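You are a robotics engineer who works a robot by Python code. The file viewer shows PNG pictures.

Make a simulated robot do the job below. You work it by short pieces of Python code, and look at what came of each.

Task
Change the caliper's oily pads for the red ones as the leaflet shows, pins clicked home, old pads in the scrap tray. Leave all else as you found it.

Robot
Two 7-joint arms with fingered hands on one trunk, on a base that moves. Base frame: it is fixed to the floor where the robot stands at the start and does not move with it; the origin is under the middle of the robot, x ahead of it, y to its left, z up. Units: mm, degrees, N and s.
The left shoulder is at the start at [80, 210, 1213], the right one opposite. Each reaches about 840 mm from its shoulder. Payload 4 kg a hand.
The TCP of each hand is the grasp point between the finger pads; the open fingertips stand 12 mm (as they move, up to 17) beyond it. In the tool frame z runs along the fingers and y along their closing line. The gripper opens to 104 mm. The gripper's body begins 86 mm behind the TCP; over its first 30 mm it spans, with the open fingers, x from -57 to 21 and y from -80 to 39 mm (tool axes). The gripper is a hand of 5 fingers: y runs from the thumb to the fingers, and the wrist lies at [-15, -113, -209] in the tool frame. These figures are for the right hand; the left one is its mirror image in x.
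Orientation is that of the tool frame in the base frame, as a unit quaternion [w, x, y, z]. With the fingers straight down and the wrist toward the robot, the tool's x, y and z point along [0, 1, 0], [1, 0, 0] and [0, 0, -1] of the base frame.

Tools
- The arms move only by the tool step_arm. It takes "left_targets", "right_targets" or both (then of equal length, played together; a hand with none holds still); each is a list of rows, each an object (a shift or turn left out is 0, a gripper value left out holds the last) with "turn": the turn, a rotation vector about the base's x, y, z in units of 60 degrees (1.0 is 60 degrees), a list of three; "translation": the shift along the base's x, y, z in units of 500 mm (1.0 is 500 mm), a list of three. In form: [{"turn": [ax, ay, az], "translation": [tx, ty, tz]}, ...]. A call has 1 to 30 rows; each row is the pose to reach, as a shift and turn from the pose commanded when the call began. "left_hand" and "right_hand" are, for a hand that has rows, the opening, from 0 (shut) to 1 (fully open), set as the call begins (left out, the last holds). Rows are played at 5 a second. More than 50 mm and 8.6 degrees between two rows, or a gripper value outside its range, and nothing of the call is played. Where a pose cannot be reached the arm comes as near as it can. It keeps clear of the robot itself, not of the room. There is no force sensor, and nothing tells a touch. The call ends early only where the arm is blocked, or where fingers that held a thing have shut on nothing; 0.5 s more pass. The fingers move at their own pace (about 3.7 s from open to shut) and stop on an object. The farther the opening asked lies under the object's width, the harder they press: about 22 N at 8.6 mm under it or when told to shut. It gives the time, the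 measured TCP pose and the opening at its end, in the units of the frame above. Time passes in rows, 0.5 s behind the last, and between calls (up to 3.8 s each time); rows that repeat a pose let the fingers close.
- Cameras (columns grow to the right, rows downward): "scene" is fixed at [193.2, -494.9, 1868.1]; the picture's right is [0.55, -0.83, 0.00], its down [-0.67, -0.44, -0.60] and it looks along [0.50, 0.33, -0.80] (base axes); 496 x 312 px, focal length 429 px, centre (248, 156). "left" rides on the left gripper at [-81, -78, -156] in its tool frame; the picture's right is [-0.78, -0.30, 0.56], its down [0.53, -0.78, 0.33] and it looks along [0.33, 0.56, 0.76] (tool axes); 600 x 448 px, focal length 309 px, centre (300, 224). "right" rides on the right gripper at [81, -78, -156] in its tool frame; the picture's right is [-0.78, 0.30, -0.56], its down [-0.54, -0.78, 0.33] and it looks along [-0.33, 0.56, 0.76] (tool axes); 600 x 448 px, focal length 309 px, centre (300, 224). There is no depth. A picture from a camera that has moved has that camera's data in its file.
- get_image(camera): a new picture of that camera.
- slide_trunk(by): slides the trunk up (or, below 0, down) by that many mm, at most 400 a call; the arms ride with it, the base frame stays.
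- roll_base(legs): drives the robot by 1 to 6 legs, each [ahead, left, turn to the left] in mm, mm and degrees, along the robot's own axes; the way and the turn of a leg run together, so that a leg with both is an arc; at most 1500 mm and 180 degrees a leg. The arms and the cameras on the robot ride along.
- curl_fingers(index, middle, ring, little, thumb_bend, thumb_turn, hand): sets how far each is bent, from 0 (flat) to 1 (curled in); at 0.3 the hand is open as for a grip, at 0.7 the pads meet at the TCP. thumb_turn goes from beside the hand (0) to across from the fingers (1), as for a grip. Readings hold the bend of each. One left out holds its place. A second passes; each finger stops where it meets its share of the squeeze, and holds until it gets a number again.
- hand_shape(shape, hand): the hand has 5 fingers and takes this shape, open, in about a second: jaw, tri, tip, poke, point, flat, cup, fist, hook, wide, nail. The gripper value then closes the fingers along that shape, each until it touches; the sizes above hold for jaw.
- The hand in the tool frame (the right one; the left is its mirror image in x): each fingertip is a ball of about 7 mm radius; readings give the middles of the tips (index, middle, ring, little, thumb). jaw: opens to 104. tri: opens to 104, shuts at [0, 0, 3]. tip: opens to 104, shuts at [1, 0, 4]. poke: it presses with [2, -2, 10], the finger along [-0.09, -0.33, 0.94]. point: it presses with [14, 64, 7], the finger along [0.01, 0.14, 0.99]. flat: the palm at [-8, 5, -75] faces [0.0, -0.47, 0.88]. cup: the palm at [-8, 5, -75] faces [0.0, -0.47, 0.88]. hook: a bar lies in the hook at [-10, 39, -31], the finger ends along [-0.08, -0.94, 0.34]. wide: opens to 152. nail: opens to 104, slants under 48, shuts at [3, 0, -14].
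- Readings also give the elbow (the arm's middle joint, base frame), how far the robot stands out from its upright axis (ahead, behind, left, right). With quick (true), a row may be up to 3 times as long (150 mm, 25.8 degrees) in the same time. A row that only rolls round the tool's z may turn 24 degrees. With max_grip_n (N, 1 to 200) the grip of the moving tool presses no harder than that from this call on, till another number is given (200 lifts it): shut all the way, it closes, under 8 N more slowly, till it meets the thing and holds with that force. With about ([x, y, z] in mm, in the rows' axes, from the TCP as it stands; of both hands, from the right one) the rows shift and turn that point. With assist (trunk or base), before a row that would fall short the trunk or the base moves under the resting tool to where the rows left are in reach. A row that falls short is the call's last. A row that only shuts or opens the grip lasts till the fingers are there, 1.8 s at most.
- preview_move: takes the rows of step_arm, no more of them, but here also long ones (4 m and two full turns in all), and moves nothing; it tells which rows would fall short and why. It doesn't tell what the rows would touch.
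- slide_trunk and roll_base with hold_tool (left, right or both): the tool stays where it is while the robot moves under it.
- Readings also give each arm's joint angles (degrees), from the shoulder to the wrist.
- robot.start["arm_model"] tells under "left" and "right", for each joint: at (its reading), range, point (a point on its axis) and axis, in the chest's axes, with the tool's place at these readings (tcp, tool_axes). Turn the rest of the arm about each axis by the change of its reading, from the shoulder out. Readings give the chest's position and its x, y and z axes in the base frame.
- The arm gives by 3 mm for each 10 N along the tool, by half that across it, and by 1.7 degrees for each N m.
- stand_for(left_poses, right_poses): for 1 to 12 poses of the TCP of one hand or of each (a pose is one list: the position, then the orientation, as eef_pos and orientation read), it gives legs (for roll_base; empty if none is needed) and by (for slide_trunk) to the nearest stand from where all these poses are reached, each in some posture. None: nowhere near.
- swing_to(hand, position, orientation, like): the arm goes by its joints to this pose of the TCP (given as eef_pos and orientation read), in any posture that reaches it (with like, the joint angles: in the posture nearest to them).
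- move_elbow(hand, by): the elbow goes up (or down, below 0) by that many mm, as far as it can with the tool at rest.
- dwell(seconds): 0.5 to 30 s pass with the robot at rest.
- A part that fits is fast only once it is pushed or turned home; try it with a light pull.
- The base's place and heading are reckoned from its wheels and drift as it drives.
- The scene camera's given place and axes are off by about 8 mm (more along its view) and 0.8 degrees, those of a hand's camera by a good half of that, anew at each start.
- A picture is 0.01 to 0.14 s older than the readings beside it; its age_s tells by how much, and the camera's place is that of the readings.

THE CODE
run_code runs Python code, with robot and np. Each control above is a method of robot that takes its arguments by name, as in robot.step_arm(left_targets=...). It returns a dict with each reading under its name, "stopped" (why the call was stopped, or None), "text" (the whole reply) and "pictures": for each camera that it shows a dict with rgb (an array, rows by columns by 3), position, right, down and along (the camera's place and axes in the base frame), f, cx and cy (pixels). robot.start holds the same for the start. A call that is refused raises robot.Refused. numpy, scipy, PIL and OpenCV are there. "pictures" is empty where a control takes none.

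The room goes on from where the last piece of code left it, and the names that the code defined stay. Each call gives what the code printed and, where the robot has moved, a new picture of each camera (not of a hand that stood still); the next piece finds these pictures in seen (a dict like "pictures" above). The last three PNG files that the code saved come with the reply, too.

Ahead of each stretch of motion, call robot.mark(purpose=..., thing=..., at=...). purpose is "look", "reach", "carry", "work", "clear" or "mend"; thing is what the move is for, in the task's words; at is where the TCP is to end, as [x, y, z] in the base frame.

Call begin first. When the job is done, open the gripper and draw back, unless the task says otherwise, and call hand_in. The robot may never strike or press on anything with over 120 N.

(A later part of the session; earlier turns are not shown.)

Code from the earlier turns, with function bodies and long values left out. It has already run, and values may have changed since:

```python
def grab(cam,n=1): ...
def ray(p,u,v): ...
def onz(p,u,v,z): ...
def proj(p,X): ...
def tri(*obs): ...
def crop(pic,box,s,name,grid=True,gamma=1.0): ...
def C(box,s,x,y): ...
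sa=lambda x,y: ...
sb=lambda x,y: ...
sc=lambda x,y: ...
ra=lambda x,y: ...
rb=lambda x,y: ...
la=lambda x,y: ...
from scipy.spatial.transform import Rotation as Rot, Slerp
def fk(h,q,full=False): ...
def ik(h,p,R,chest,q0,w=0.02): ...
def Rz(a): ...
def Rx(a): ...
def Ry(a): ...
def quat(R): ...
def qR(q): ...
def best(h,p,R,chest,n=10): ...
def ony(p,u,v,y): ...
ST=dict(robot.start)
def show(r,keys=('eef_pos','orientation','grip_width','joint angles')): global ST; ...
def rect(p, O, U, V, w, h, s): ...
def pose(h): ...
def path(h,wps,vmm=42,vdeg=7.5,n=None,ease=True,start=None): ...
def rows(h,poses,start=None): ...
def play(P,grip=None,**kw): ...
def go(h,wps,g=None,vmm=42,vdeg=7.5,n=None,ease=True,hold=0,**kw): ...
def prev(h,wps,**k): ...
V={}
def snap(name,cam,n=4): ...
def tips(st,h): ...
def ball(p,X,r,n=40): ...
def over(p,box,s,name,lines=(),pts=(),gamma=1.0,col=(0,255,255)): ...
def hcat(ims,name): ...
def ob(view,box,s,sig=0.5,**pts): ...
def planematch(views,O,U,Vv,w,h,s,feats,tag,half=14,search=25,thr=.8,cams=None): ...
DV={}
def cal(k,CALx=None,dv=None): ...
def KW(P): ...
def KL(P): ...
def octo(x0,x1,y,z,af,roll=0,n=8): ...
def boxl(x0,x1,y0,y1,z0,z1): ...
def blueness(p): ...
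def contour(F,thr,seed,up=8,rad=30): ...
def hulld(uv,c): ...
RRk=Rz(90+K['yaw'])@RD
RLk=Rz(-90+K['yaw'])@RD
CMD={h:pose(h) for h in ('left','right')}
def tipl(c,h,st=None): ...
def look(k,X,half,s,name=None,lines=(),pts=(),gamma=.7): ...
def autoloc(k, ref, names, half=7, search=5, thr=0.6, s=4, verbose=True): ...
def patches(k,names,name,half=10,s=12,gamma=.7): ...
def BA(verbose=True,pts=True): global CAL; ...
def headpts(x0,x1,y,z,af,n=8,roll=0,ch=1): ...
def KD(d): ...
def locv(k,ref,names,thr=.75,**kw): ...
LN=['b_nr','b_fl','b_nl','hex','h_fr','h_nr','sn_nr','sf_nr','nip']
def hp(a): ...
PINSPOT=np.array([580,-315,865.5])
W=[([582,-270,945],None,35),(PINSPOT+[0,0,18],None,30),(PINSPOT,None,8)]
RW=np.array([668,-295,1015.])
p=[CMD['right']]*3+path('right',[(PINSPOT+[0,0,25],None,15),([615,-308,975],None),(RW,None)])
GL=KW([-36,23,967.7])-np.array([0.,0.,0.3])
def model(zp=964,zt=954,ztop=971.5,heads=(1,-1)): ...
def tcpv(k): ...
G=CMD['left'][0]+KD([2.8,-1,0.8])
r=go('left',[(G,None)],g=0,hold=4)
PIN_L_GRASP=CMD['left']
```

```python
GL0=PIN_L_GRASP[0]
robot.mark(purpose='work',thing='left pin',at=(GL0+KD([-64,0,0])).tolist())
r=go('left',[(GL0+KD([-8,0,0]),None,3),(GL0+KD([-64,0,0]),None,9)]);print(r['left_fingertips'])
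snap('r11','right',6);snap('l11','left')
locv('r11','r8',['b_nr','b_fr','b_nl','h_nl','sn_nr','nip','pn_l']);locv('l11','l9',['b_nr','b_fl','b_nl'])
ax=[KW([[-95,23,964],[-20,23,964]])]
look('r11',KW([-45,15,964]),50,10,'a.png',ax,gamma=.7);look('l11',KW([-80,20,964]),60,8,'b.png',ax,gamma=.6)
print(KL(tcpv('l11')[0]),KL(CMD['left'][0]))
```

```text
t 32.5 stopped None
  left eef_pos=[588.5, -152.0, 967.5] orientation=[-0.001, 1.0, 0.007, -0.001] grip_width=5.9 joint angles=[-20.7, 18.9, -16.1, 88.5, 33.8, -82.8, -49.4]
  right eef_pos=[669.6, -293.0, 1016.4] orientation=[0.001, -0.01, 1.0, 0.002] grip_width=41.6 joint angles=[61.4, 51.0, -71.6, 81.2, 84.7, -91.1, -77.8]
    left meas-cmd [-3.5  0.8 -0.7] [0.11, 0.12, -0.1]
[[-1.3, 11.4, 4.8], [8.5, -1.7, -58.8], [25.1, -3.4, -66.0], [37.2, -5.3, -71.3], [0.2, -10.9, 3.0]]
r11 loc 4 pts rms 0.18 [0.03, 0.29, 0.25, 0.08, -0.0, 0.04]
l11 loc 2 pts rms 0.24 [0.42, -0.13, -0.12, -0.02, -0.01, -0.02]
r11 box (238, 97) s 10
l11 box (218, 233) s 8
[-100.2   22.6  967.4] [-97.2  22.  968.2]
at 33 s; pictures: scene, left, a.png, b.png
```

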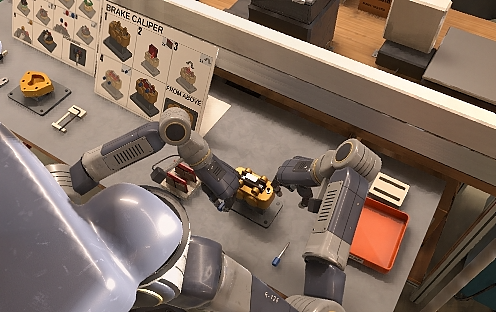

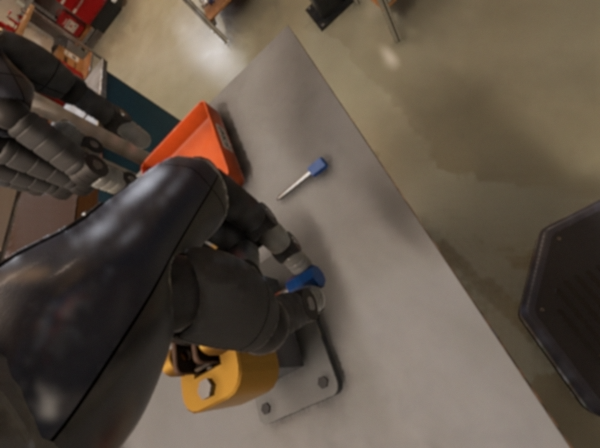

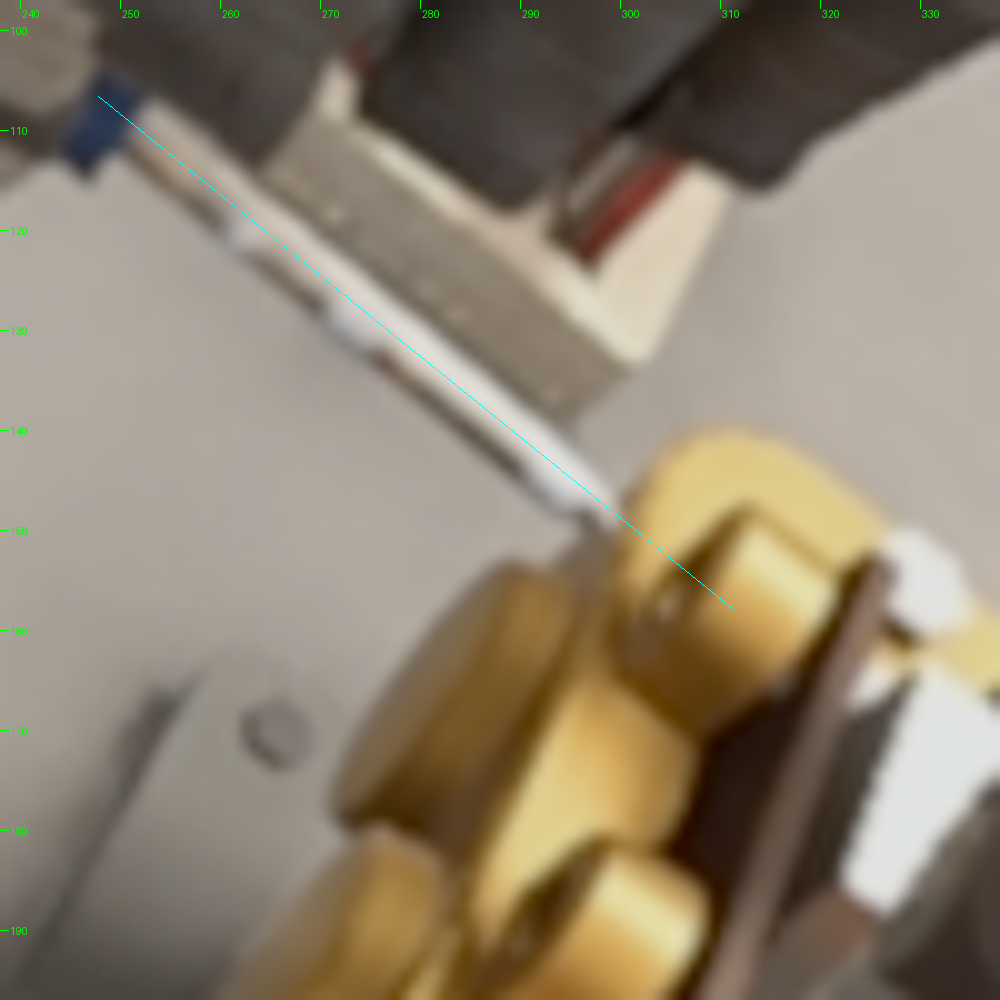

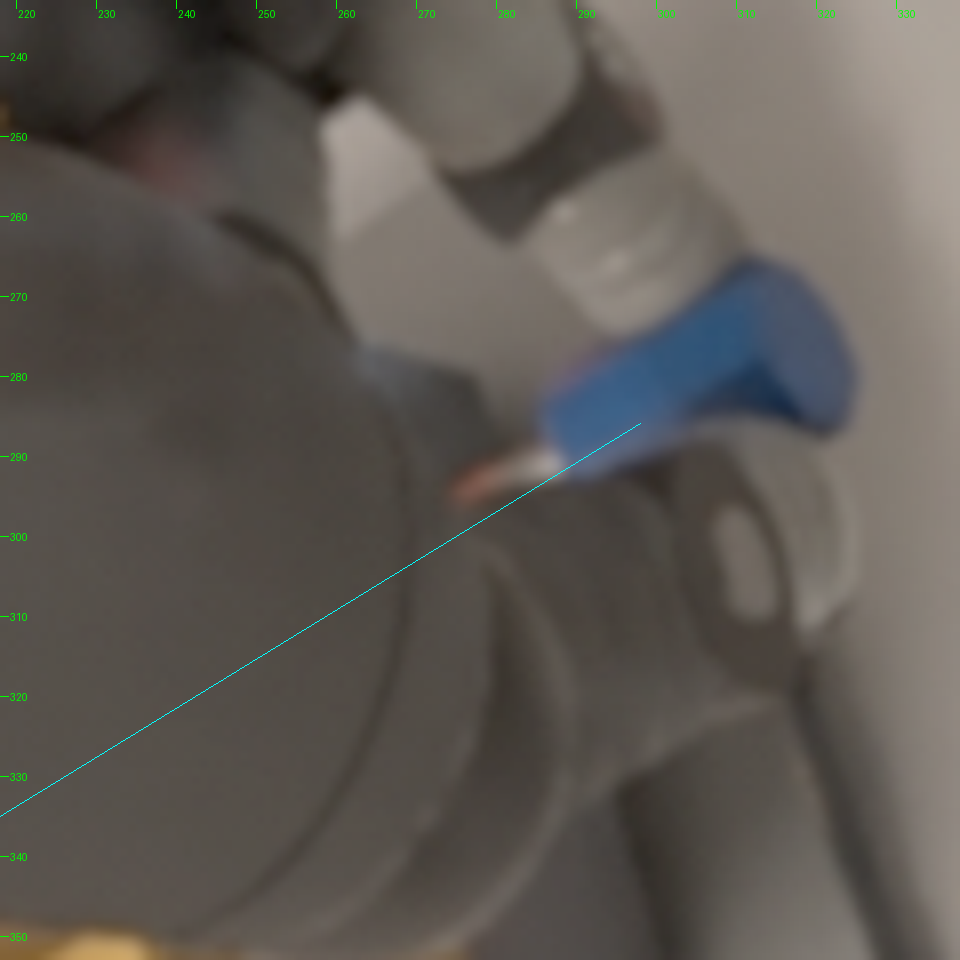

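```python
LW=np.array([690,-40,1012.])
robot.mark(purpose='carry',thing='left pin',at=LW.tolist())
r=go('left',[([598,-110,1000],None,30),(LW,None)])
snap('l12','left',6);snap('r12','right',6)
locv('l12','l2',['b_fl','b_nl','hex','h_fr','h_nr','sn_nr','sf_nr','nip','c_fl','c_nl']);locv('r12','r2b',['b_nr','b_fr','b_nl','h_fr','h_nl','sn_nr','sf_nr','hex','pf_l','pn_l'])
GC=KW([0,0.4,980.5])
robot.mark(purpose='reach',thing='spring clip',at=GC.tolist())
GCc=GC+[-1.2,-1.4,0]
r=go('right',[(GCc+[0,-3,28],RRk),(GCc,RRk,12)])
snap('l13','left');snap('r13','right')
locv('l13','l12',['b_fl','b_nl','hex','h_fr','h_nr','sn_nr','sf_nr']);locv('r13','r3',['b_nr','b_fr','b_nl','h_fr','h_nl','sn_nr','sf_nr','pf_l','pn_l'])
print(KL(tcpv('r13')[0]),KL(tips(ST,'right')[[0,4]]))
look('l12',KW([0,0,964]),50,10,'a.png',model(heads=()),gamma=.6)
look('l13',KW([0,0,974]),50,9,'b.png',tipl(cal('l13'),'right'),gamma=.6)
look('r13',KW([0,0,974]),60,8,'c.png',tipl(cal('r13'),'right')+[KW(boxl(-7,7,-14.6,15.4,982.3,982.3)[0])],gamma=.6)
```

```text
t 34.4 stopped None
  left eef_pos=[685.7, -38.1, 1011.7] orientation=[-0.001, 1.0, 0.007, -0.001] grip_width=5.9 joint angles=[-6.0, 30.4, -8.7, 81.4, 40.4, -98.1, -64.8]
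  right eef_pos=[669.8, -292.8, 1016.3] orientation=[0.001, -0.01, 1.0, 0.002] grip_width=41.6 joint angles=[61.5, 50.9, -71.6, 81.4, 84.7, -91.1, -77.8]
    left meas-cmd [-4.3  1.9 -0.3] [0.11, 0.12, -0.1]
l12 loc 8 pts rms 0.23 [0.13, 0.31, 0.92, 0.01, -0.02, -0.1]
r12 loc 9 pts rms 0.41 [-0.47, 0.5, 0.13, 0.09, -0.04, -0.03]
t 36.3 stopped None
  left eef_pos=[686.1, -38.7, 1012.0] orientation=[-0.001, 1.0, 0.007, -0.001] grip_width=5.9 joint angles=[-5.9, 30.3, -8.7, 81.6, 40.3, -98.2, -64.7]
  right eef_pos=[689.0, -173.1, 979.7] orientation=[0.001, -0.011, 1.0, 0.002] grip_width=41.6 joint angles=[45.2, 47.0, -73.5, 79.2, 78.6, -78.8, -67.5]
    right meas-cmd [ 0.7  1.1 -0.8] [0.23, -0.11, 0.36]
l13 loc 7 pts rms 0.28 [-0.25, 0.06, -0.82, 0.05, 0.04, -0.06]
r13 loc 9 pts rms 0.24 [-0.68, 0.08, -0.41, -0.01, 0.19, 0.07]
[ -1.8   0.3 979. ] [[ -1.   28.1 975. ]
 [ -0.3 -29.6 976.9]]
l12 box (235, 115) s 10
l13 box (228, 109) s 9
r13 box (226, 211) s 8
at 36 s; pictures: scene, right, left, a.png, b.png, c.png
```

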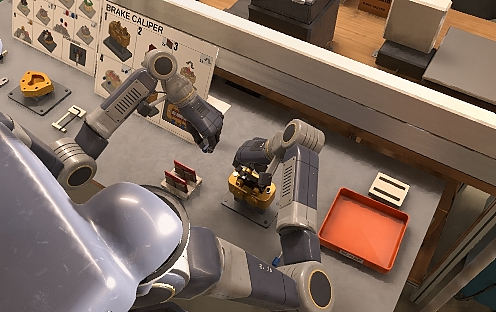

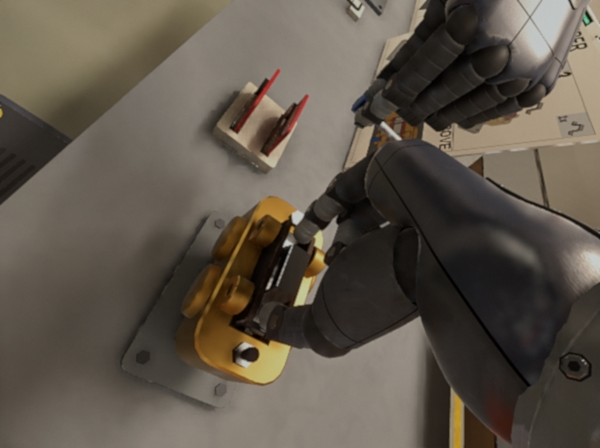

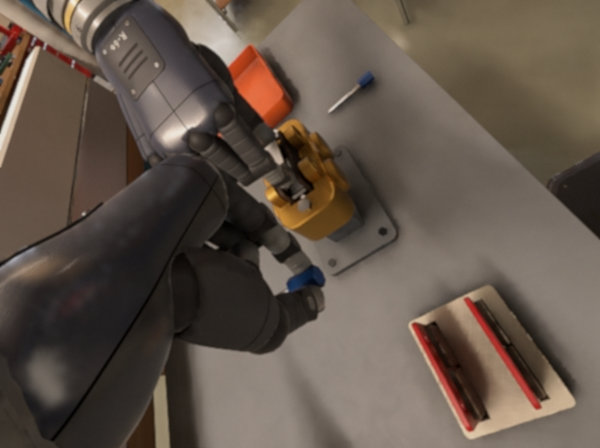

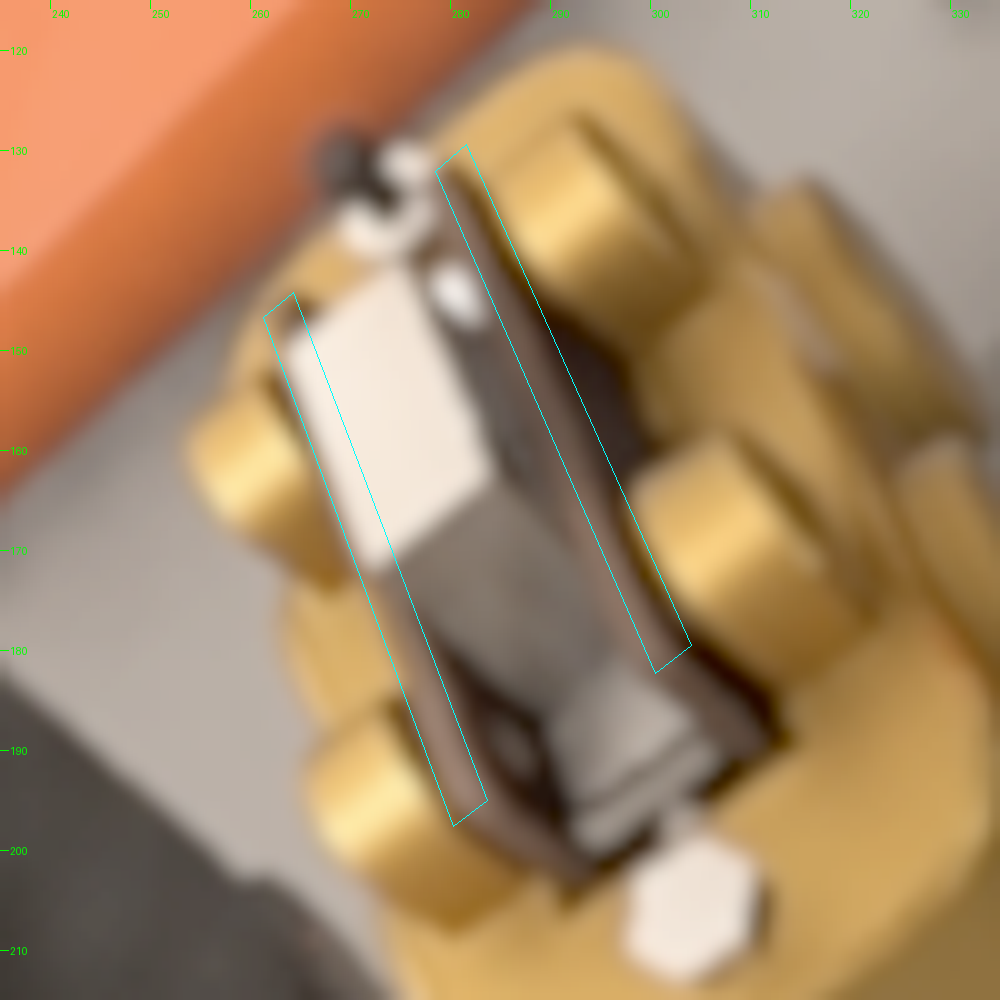

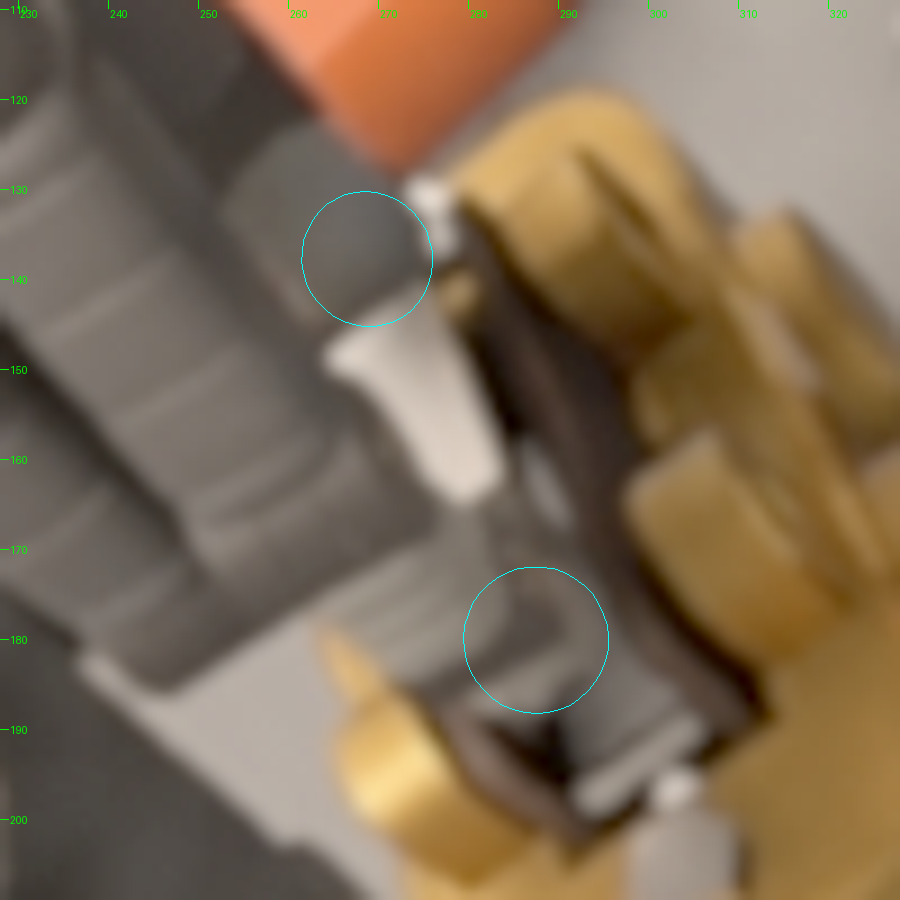

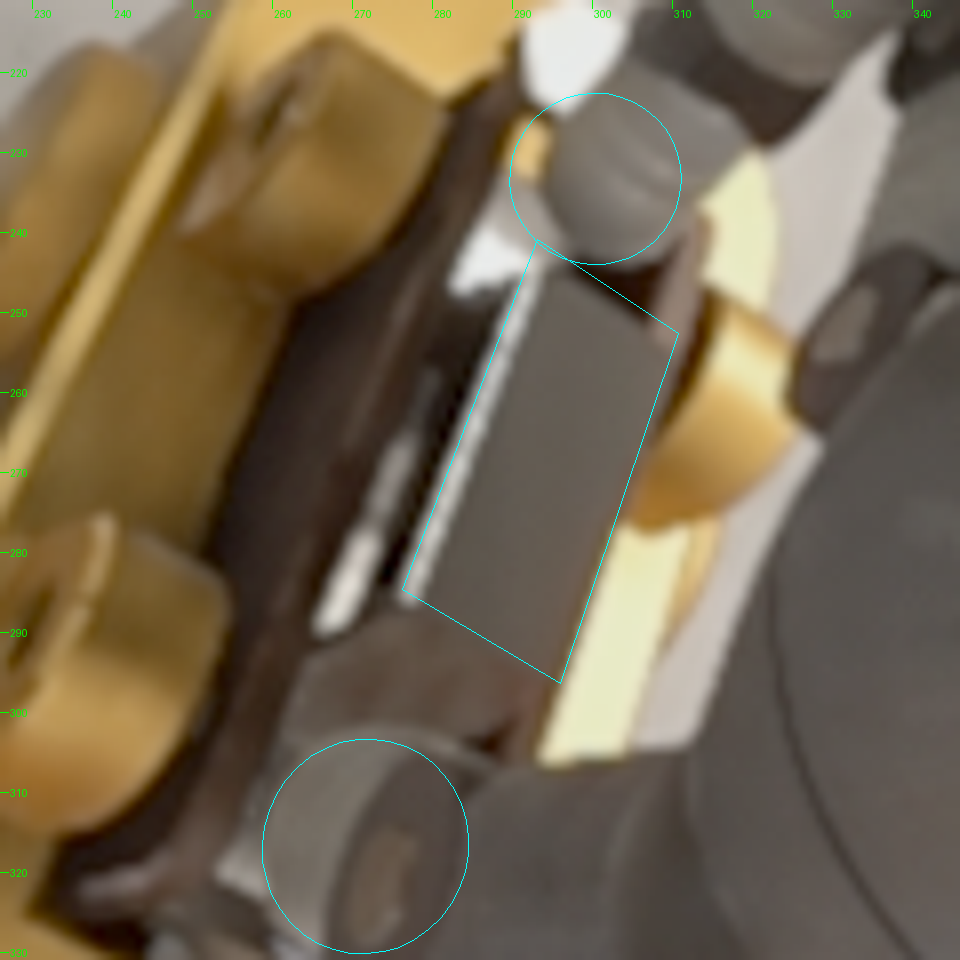

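```python
robot.mark(purpose='reach',thing='spring clip',at=CMD['right'][0].tolist())
r=play({'right':[CMD['right']]*4},{'right':0},max_grip_n=10);print(r['right_fingertips'])
CLIP_GRASP=CMD['right']
snap('l14','left');snap('r14','right')
locv('l14','l12',['b_fl','b_nl','hex','h_fr','h_nr','sn_nr','sf_nr']);locv('r14','r13',['b_nr','b_fr','b_nl','h_fr','h_nl','sn_nr','sf_nr','pf_l','pn_l'])
look('l14',KW([0,0,974]),50,9,'a.png',tipl(cal('l14'),'right'),gamma=.6)
look('r14',KW([0,0,974]),60,8,'b.png',tipl(cal('r14'),'right')+[KW(boxl(-7,7,-14.6,15.4,982.3,982.3)[0])],gamma=.6)
```

```text
t 38.1 stopped None
  left eef_pos=[686.2, -38.7, 1011.9] orientation=[-0.001, 1.0, 0.007, -0.001] grip_width=5.9 joint angles=[-5.9, 30.3, -8.7, 81.6, 40.3, -98.2, -64.7]
  right eef_pos=[688.7, -173.1, 979.6] orientation=[0.001, -0.011, 1.0, 0.002] grip_width=27.1 joint angles=[45.3, 46.9, -73.5, 79.3, 78.5, -78.8, -67.5]
    right meas-cmd [ 0.4  1.1 -0.9] [0.23, -0.11, 0.36]
[[1.5, 20.0, 4.0], [-7.5, -3.6, -55.9], [-25.1, -7.0, -63.2], [-35.4, -8.8, -68.3], [-0.3, -20.0, 3.2]]
l14 loc 7 pts rms 0.24 [-0.19, 0.04, -0.67, 0.05, 0.04, -0.05]
r14 loc 9 pts rms 0.20 [-0.66, 0.02, -0.38, 0.0, 0.2, 0.07]
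l14 box (228, 109) s 9
r14 box (227, 211) s 8
at 38 s; pictures: scene, right, a.png, b.png
```

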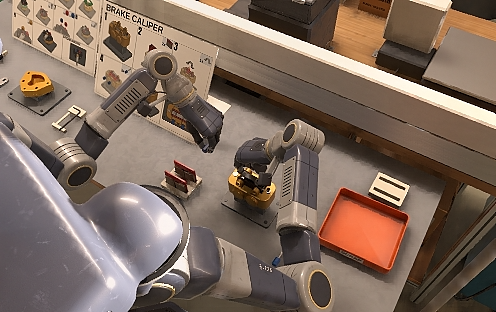

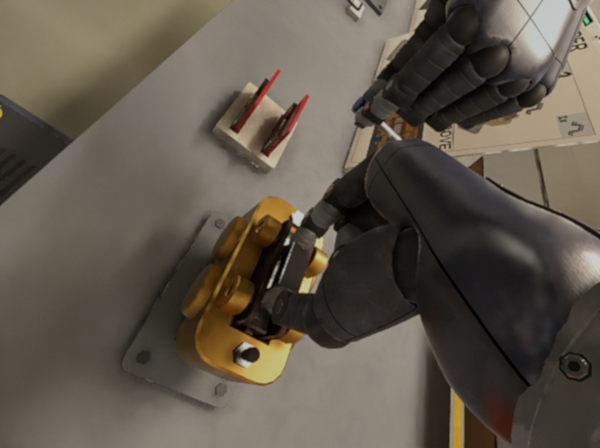

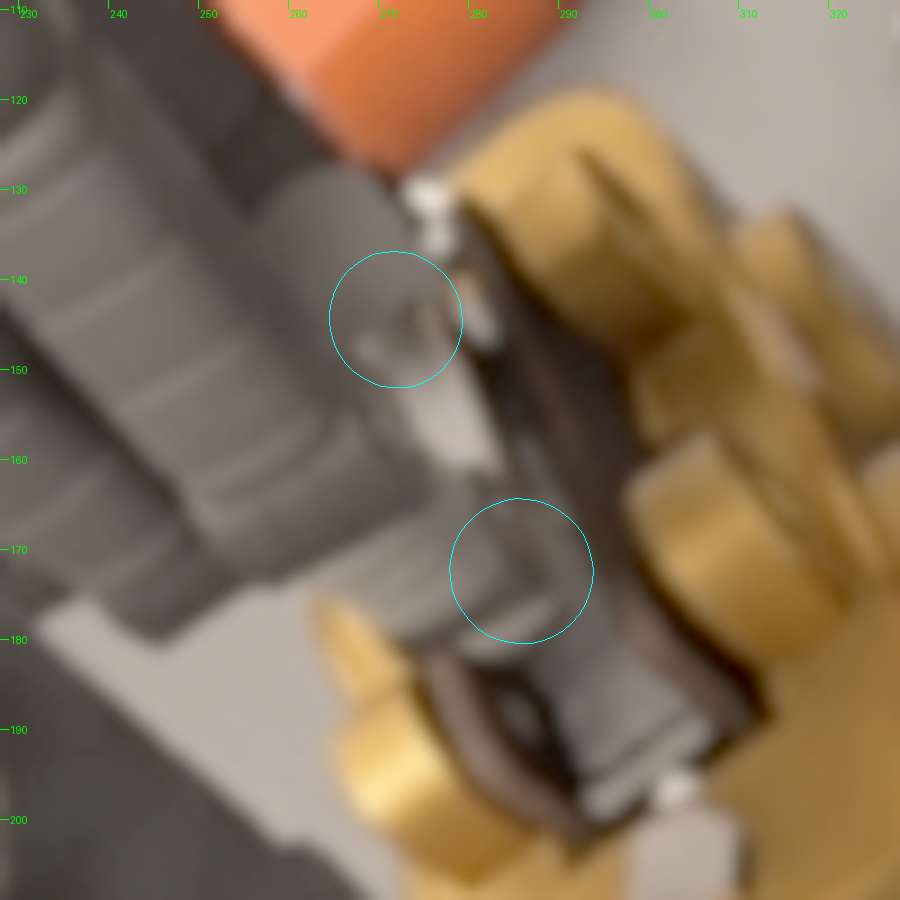

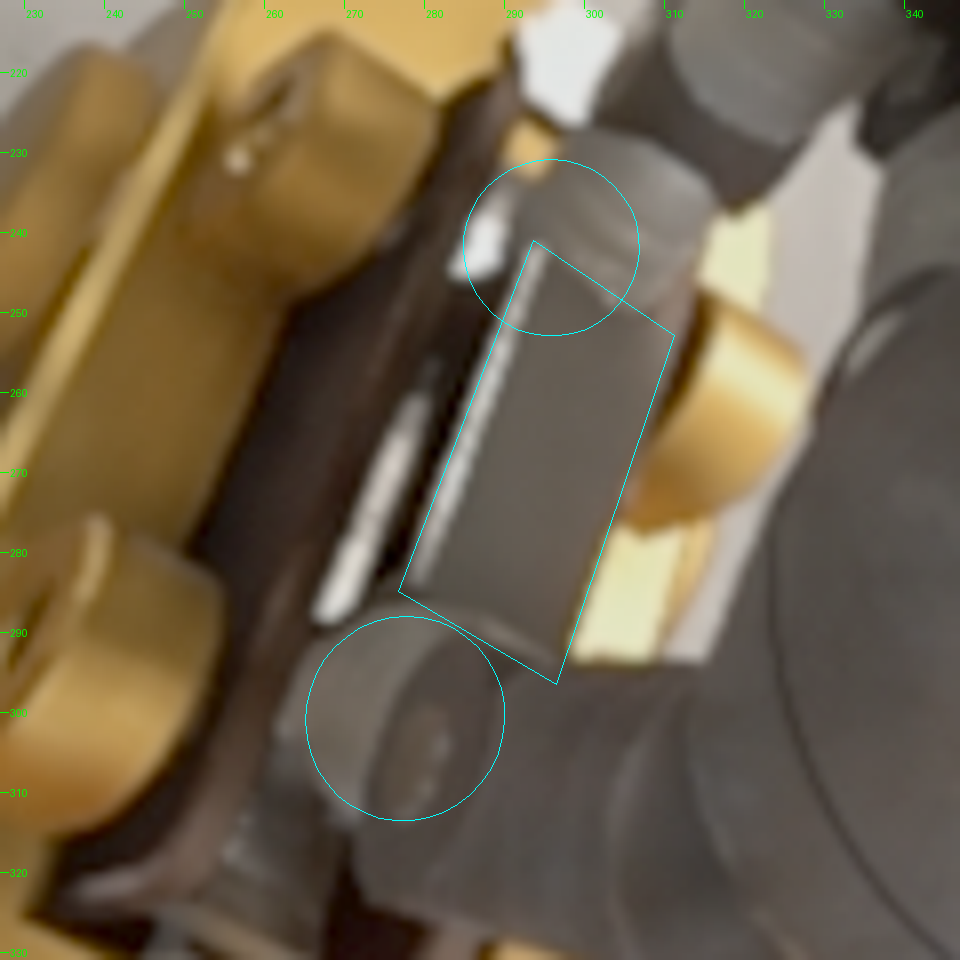

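```python
C0=CLIP_GRASP[0]
robot.mark(purpose='carry',thing='spring clip',at=[578,-200,880])
r=go('right',[(C0+[0,0,28],None,8),(C0+[-45,-8,34],None,25)]);print(r['right_fingertips'])
snap('l15','left',6);snap('r15','right')
locv('l15','l12',['b_fl','b_nl','hex','h_fr','h_nr','sn_nr','sf_nr','nip']);locv('r15','r13',['b_nr','b_fr','b_nl','h_fr','h_nl','sn_nr','sf_nr','pf_l','pn_l'])
def clipm(zb=955.,w=7):
    pr=np.array([[33,zb+5],[30,zb+5],[23,zb],[19,zb+1.5],[15,982.3]]);pr=np.vstack([pr,pr[::-1]*[-1,1]])
    A=np.c_[np.full(10,-w),pr[:,0]+.4,pr[:,1]];B=A*[-1,1,1];return [A,B]+[np.array([A[i],B[i]]) for i in (0,4,5,9)]
def carried(L,k0,k1):
    (t0,Ra),(t1,Rb)=tcpv(k0),tcpv(k1);return [(a-t0)@Ra@Rb.T+t1 for a in L]
L=carried([KW(a) for a in clipm()],'r14','r15')
look('l15',pose('right')[0]-[0,0,15],45,10,'a.png',L,gamma=.6)
look('r15',pose('right')[0]-[0,0,15],60,8,'b.png',L,gamma=.6)
look('l15',KW([0,0,964]),50,10,'c.png',gamma=.5)
```

```text
t 40.0 stopped None
  left eef_pos=[686.3, -38.7, 1011.8] orientation=[-0.001, 1.0, 0.007, -0.001] grip_width=5.9 joint angles=[-5.9, 30.3, -8.7, 81.4, 40.3, -98.0, -64.9]
  right eef_pos=[644.5, -181.0, 1016.0] orientation=[0.002, -0.01, 1.0, 0.003] grip_width=27.1 joint angles=[54.5, 45.2, -76.1, 93.2, 77.3, -83.9, -61.3]
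    right meas-cmd [1.2 1.2 1.5] [0.35, -0.23, 0.25]
[[1.5, 20.0, 4.0], [-7.8, -2.6, -57.9], [-25.1, -5.1, -64.9], [-36.9, -4.5, -69.8], [-0.3, -20.0, 3.2]]
l15 loc 8 pts rms 0.22 [-0.29, 0.31, -0.42, -0.0, 0.07, -0.03]
r15 loc 9 pts rms 0.29 [0.29, -0.25, 0.2, 0.04, 0.05, 0.01]
l15 box (252, 59) s 10
r15 box (220, 213) s 8
l15 box (235, 114) s 10
at 40 s; pictures: scene, right, a.png, b.png, c.png
```

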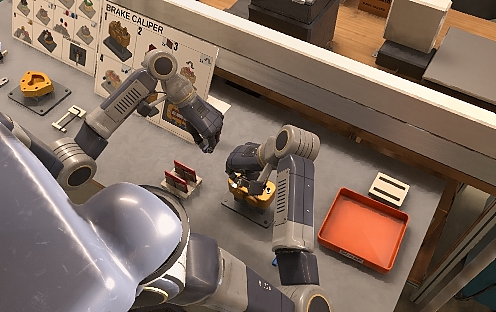

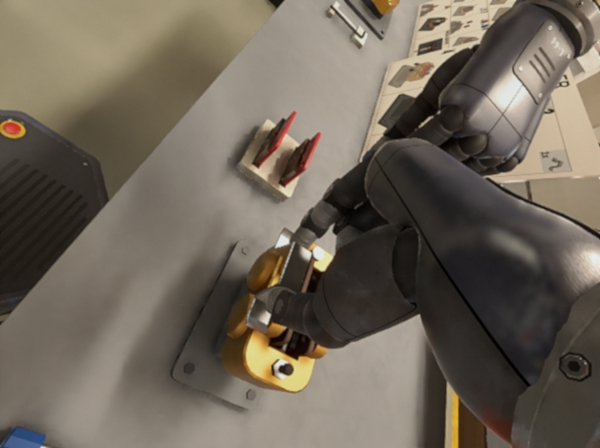

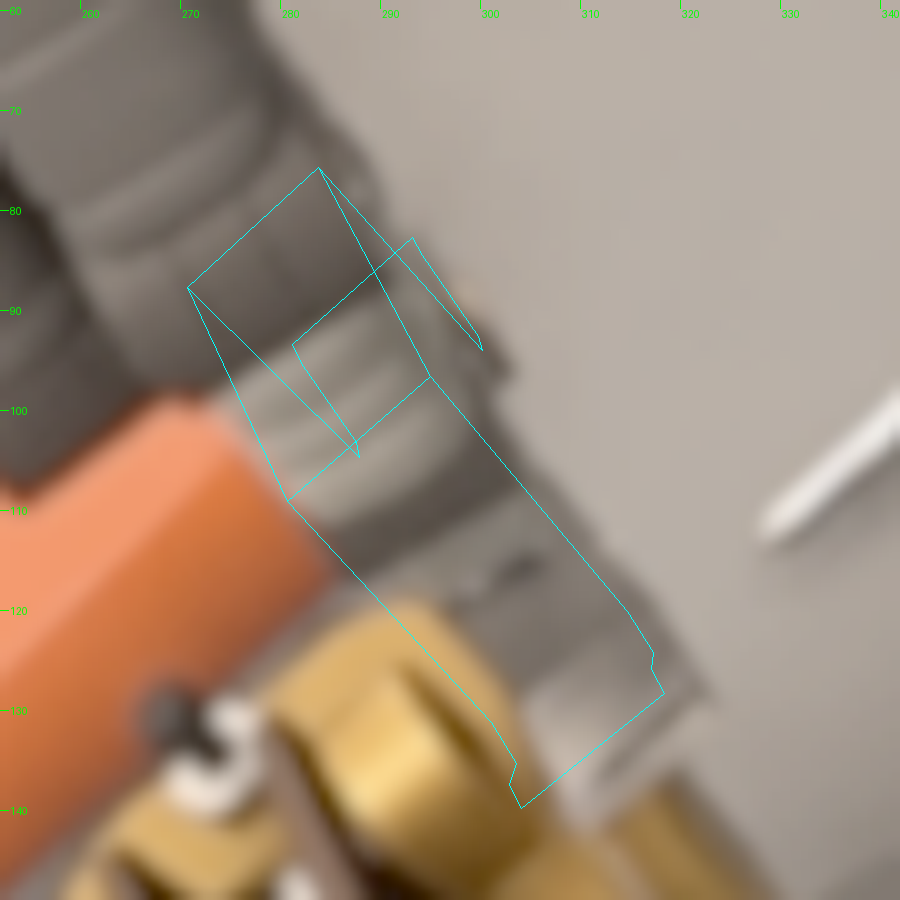

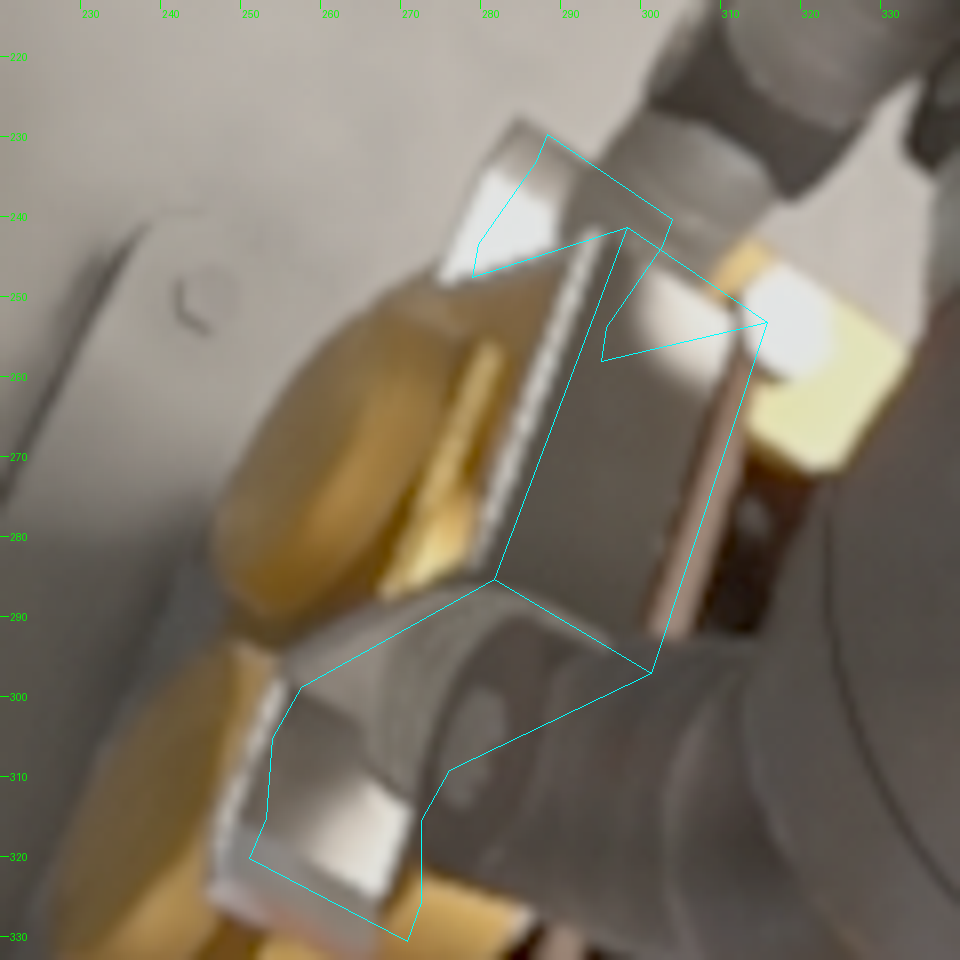

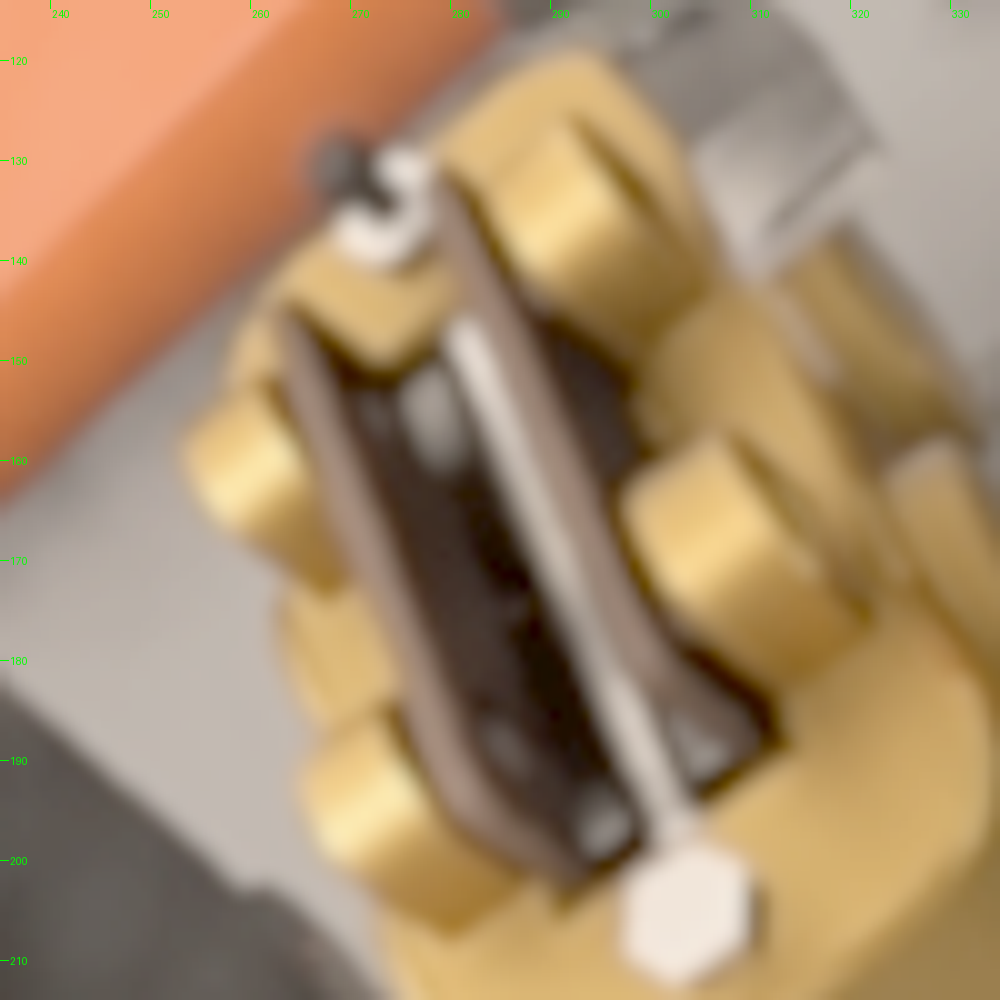

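```python
MNT={}
for h in ('left','right'):
    ts=[];Rs=[]
    for k,p in V.items():
        if p['cam']==h and 'tcp' in p:
            t,R=p['tcp'];A=np.array([p['right'],p['down'],p['along']]).T
            ts.append(A.T@(t-p['position']));Rs.append(A.T@R);print(k,ts[-1].round(2).tolist(),p['age_s'])
    MNT[h]=(np.median(ts,0),Rot.from_matrix(np.array(Rs)).mean().as_matrix());print(h,MNT[h][0])
r=robot.get_image(camera='right');print(r['text'],r.keys())
print([robot.get_image(camera='right')['pictures']['right']['position'] for i in range(3)],seen['right']['position'])
```

```text
l1 [1.89, 35.31, 189.28] 0.047
l2 [1.24, 34.14, 188.89] 0.029
l3 [-0.1, 34.63, 189.9] 0.027
l4 [-0.04, 34.51, 189.91] 0.025
l5 [-0.06, 34.6, 189.86] 0.023
l6 [0.03, 34.61, 189.95] 0.038
l7 [-0.06, 34.63, 189.98] 0.052
l8 [-0.29, 33.58, 190.38] 0.031
l9 [0.89, 35.11, 189.76] 0.029
l10 [0.23, 34.45, 187.74] 0.043
l11 [0.25, 34.37, 190.07] 0.024
l12 [1.74, 34.54, 188.02] 0.038
l13 [2.06, 34.17, 189.61] 0.053
l14 [2.04, 34.27, 189.73] 0.051
l15 [2.05, 34.24, 189.67] 0.032
left [  0.2  34.5 189.8]
r2 [0.49, 35.94, 187.92] 0.045
r2b [0.43, 35.95, 187.88] 0.027
r3 [-0.42, 34.28, 189.05] 0.025
r4 [0.09, 34.65, 188.63] 0.056
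r5 [1.09, 36.22, 187.98] 0.054
r6 [-0.74, 35.42, 187.25] 0.036
r7 [-2.12, 34.94, 190.7] 0.05
r8 [0.43, 35.74, 188.26] 0.026
r11 [0.45, 35.74, 188.31] 0.055
r12 [0.48, 35.73, 188.3] 0.036
r13 [-2.67, 35.1, 188.45] 0.05
r14 [-2.67, 35.1, 188.45] 0.048
r15 [0.14, 35.25, 187.86] 0.029
right [  0.1  35.4 188.3]
taken dict_keys(['stopped', 'text', 'taken', 'pictures'])
[array([ 563.5, -260.1, 1170. ]), array([ 563.5, -260.1, 1170. ]), array([ 563.5, -260.1, 1170. ])] [ 563.5 -260.1 1170. ]
at 40 s; pictures: none, as the robot has not moved
```

```python
for h in MNT: MNT[h]=(np.array([0,34.8,189.2]),MNT[h][1])
def tcpc(k,usedv=True):
    p=V[k];A=np.array([p['right'],p['down'],p['along']]).T;d=DV.get(k,np.zeros(6))*usedv
    A=Rot.from_rotvec(np.radians(d[3:])).as_matrix()@A;m=MNT[p['cam']]
    return p['position']+d[:3]+A@m[0],Rot.from_matrix(A@m[1]).as_matrix()
for h in ('left','right'):
    for k,p in V.items():
        if p['cam']==h and 'tcp' in p:
            t,R=tcpc(k,False);t2,R2=tcpc(k)
            print(k,'cam',t-p['cmd'][0],np.degrees(Rot.from_matrix(R@p['cmd'][1].T).as_rotvec()).round(2).tolist(),'vis',t2-p['cmd'][0],'read',p['tcp'][0]-p['cmd'][0],p['st']['chest position'])
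```

```text
l1 cam [0.9 1.2 1.3] [0.1, -0.03, -0.02] vis [0.6 1.1 1.3] read [0. 0. 0.] [225.0, -52.8, 1363.4]
l2 cam [2.5 0.3 1.3] [-0.22, 0.1, 0.02] vis [2.1 0.3 1.5] read [1.1 0.3 1. ] [224.8, -53.1, 1363.4]
l3 cam [-0.2  0.4  1. ] [0.01, 0.14, 0.02] vis [0.6 0.3 0.7] read [ 0.  -0.1  0.6] [225.1, -54.4, 1362.0]
l4 cam [-0.2  0.5  1.1] [0.0, 0.14, 0.02] vis [0.5 0.4 1. ] read [-0.1 -0.1  0.7] [225.1, -54.3, 1362.0]
l5 cam [-0.6  0.3  1. ] [0.01, 0.15, 0.01] vis [-0.1  0.2  1.1] read [-0.4 -0.2  0.6] [223.7, -54.2, 1363.7]
l6 cam [-0.2  0.4  1.1] [0.01, 0.14, 0.03] vis [0.4 0.3 0.9] read [-0.1 -0.1  0.6] [224.2, -54.2, 1363.7]
l7 cam [-0.3  0.2  1.1] [0.02, 0.14, 0.02] vis [ 0.4 -0.   1. ] read [-0.1 -0.4  0.6] [225.1, -53.5, 1364.3]
l8 cam [-0.7  0.1  1.2] [0.03, 0.12, 0.02] vis [0.1 0.  1.3] read [-0.7 -1.6  0.9] [225.3, -53.5, 1364.1]
l9 cam [-3.1  0.7 -0.2] [0.38, -0.23, 0.17] vis [-2.3  0.9  0.1] read [-3.4  0.9 -1.2] [225.5, -53.7, 1364.1]
l10 cam [-1.8  1.3 -0.4] [0.43, -0.18, 0.3] vis [-1.7  1.3  0.8] read [-2.7  1.9  0.7] [224.0, -55.0, 1362.8]
l11 cam [-3.3  1.5 -0. ] [0.11, -0.01, 0.02] vis [-2.9  1.3 -0.1] read [-3.5  0.8 -0.7] [224.1, -54.6, 1362.2]
l12 cam [-2.4  1.  -0.3] [0.06, 0.1, -0.0] vis [-2.4  1.2  0.6] read [-4.3  1.9 -0.3] [225.5, -54.1, 1363.6]
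l13 cam [-2.1  1.4  1.2] [0.2, -0.02, -0.02] vis [-2.6  1.6  0.3] read [-3.9  1.3  0. ] [225.6, -53.7, 1363.1]
l14 cam [-2.1  1.4  1.2] [0.19, -0.02, -0.02] vis [-2.5  1.5  0.4] read [-3.8  1.3 -0.1] [225.6, -53.7, 1363.1]
l15 cam [-2.   1.4  1.1] [0.19, 0.0, -0.02] vis [-2.5  1.7  0.6] read [-3.7  1.3 -0.2] [225.4, -53.7, 1363.9]
r2 cam [ 1.4  1.8 -0.6] [-0.14, 0.01, -0.16] vis [ 1.7  1.6 -0.6] read [2.  0.3 0.3] [225.0, -52.8, 1363.4]
r2b cam [-0.4  1.3 -1.1] [0.11, 0.03, 0.07] vis [-0.5  1.3 -1.1] read [ 0.1 -0.2 -0.2] [224.8, -53.1, 1363.4]
r3 cam [ 2.1  1.5 -0.3] [0.12, -0.03, 0.33] vis [ 1.9  2.  -0.1] read [ 1.4  1.7 -0.3] [225.1, -54.4, 1362.0]
r4 cam [ 2.1  1.6 -0.8] [0.12, -0.11, 0.3] vis [ 1.3  2.4 -0.8] read [ 1.9  1.4 -0.3] [225.1, -54.3, 1362.0]
r5 cam [-0.6  0.9 -0.1] [0.27, -0.01, 0.2] vis [-0.3  1.1  0.5] read [ 0.6 -0.6  1. ] [223.7, -54.2, 1363.7]
r6 cam [2.5 0.9 0.8] [0.16, -0.06, 0.3] vis [1.5 1.2 1.3] read [ 1.6 -0.9  1.6] [224.2, -54.2, 1363.7]
r7 cam [0.8 0.3 1.3] [0.19, -0.11, 0.33] vis [0.8 0.3 1.3] read [-0.3  0.4 -1.1] [225.1, -53.5, 1364.3]
r8 cam [1.4 3.2 0.6] [0.09, -0.13, 0.32] vis [1.3 3.8 0.8] read [2.  2.1 1.2] [225.5, -53.7, 1364.1]
r11 cam [1.  3.1 0.8] [0.08, -0.16, 0.31] vis [1.  3.6 1.1] read [1.6 2.  1.4] [224.1, -54.6, 1362.2]
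r12 cam [1.2 3.3 0.7] [0.07, -0.16, 0.31] vis [0.9 3.9 1. ] read [1.8 2.2 1.3] [225.5, -54.1, 1363.6]
r13 cam [2.8 2.6 0.2] [0.25, -0.17, 0.26] vis [ 1.5  2.7 -0.5] read [ 0.7  1.1 -0.8] [225.6, -53.7, 1363.1]
r14 cam [2.5 2.6 0.1] [0.25, -0.17, 0.26] vis [ 1.2  2.7 -0.5] read [ 0.4  1.1 -0.9] [225.6, -53.7, 1363.1]
r15 cam [1.3 2.3 0.6] [0.15, -0.28, 0.22] vis [1.4 2.1 0.7] read [1.2 1.2 1.5] [225.4, -53.7, 1363.9]
at 40 s; pictures: none, as the robot has not moved
```

```python
tcpv=tcpc
def clipm(zb=956.5,w=7):
    pr=np.array([[33,zb+4],[32,zb],[19.5,zb],[15,982.3]]);pr=np.vstack([pr,pr[::-1]*[-1,1]])
    A=np.c_[np.full(8,-w),pr[:,0]+.4,pr[:,1]];B=A*[-1,1,1];return [A,B]+[np.array([A[i],B[i]]) for i in range(8)]
L=carried([KW(a) for a in clipm()],'r14','r15')
look('l15',pose('right')[0]-[0,0,15],45,10,'a.png',L,gamma=.8)
look('r15',pose('right')[0]-[0,0,15],60,8,'b.png',L,gamma=.8)
look('l12',KW([0,0,964]),50,10,'c.png',[KW(a) for a in clipm()],gamma=.6)
```

```text
l15 box (252, 59) s 10
r15 box (220, 213) s 8
l12 box (235, 115) s 10
at 40 s; pictures: a.png, b.png, c.png
```

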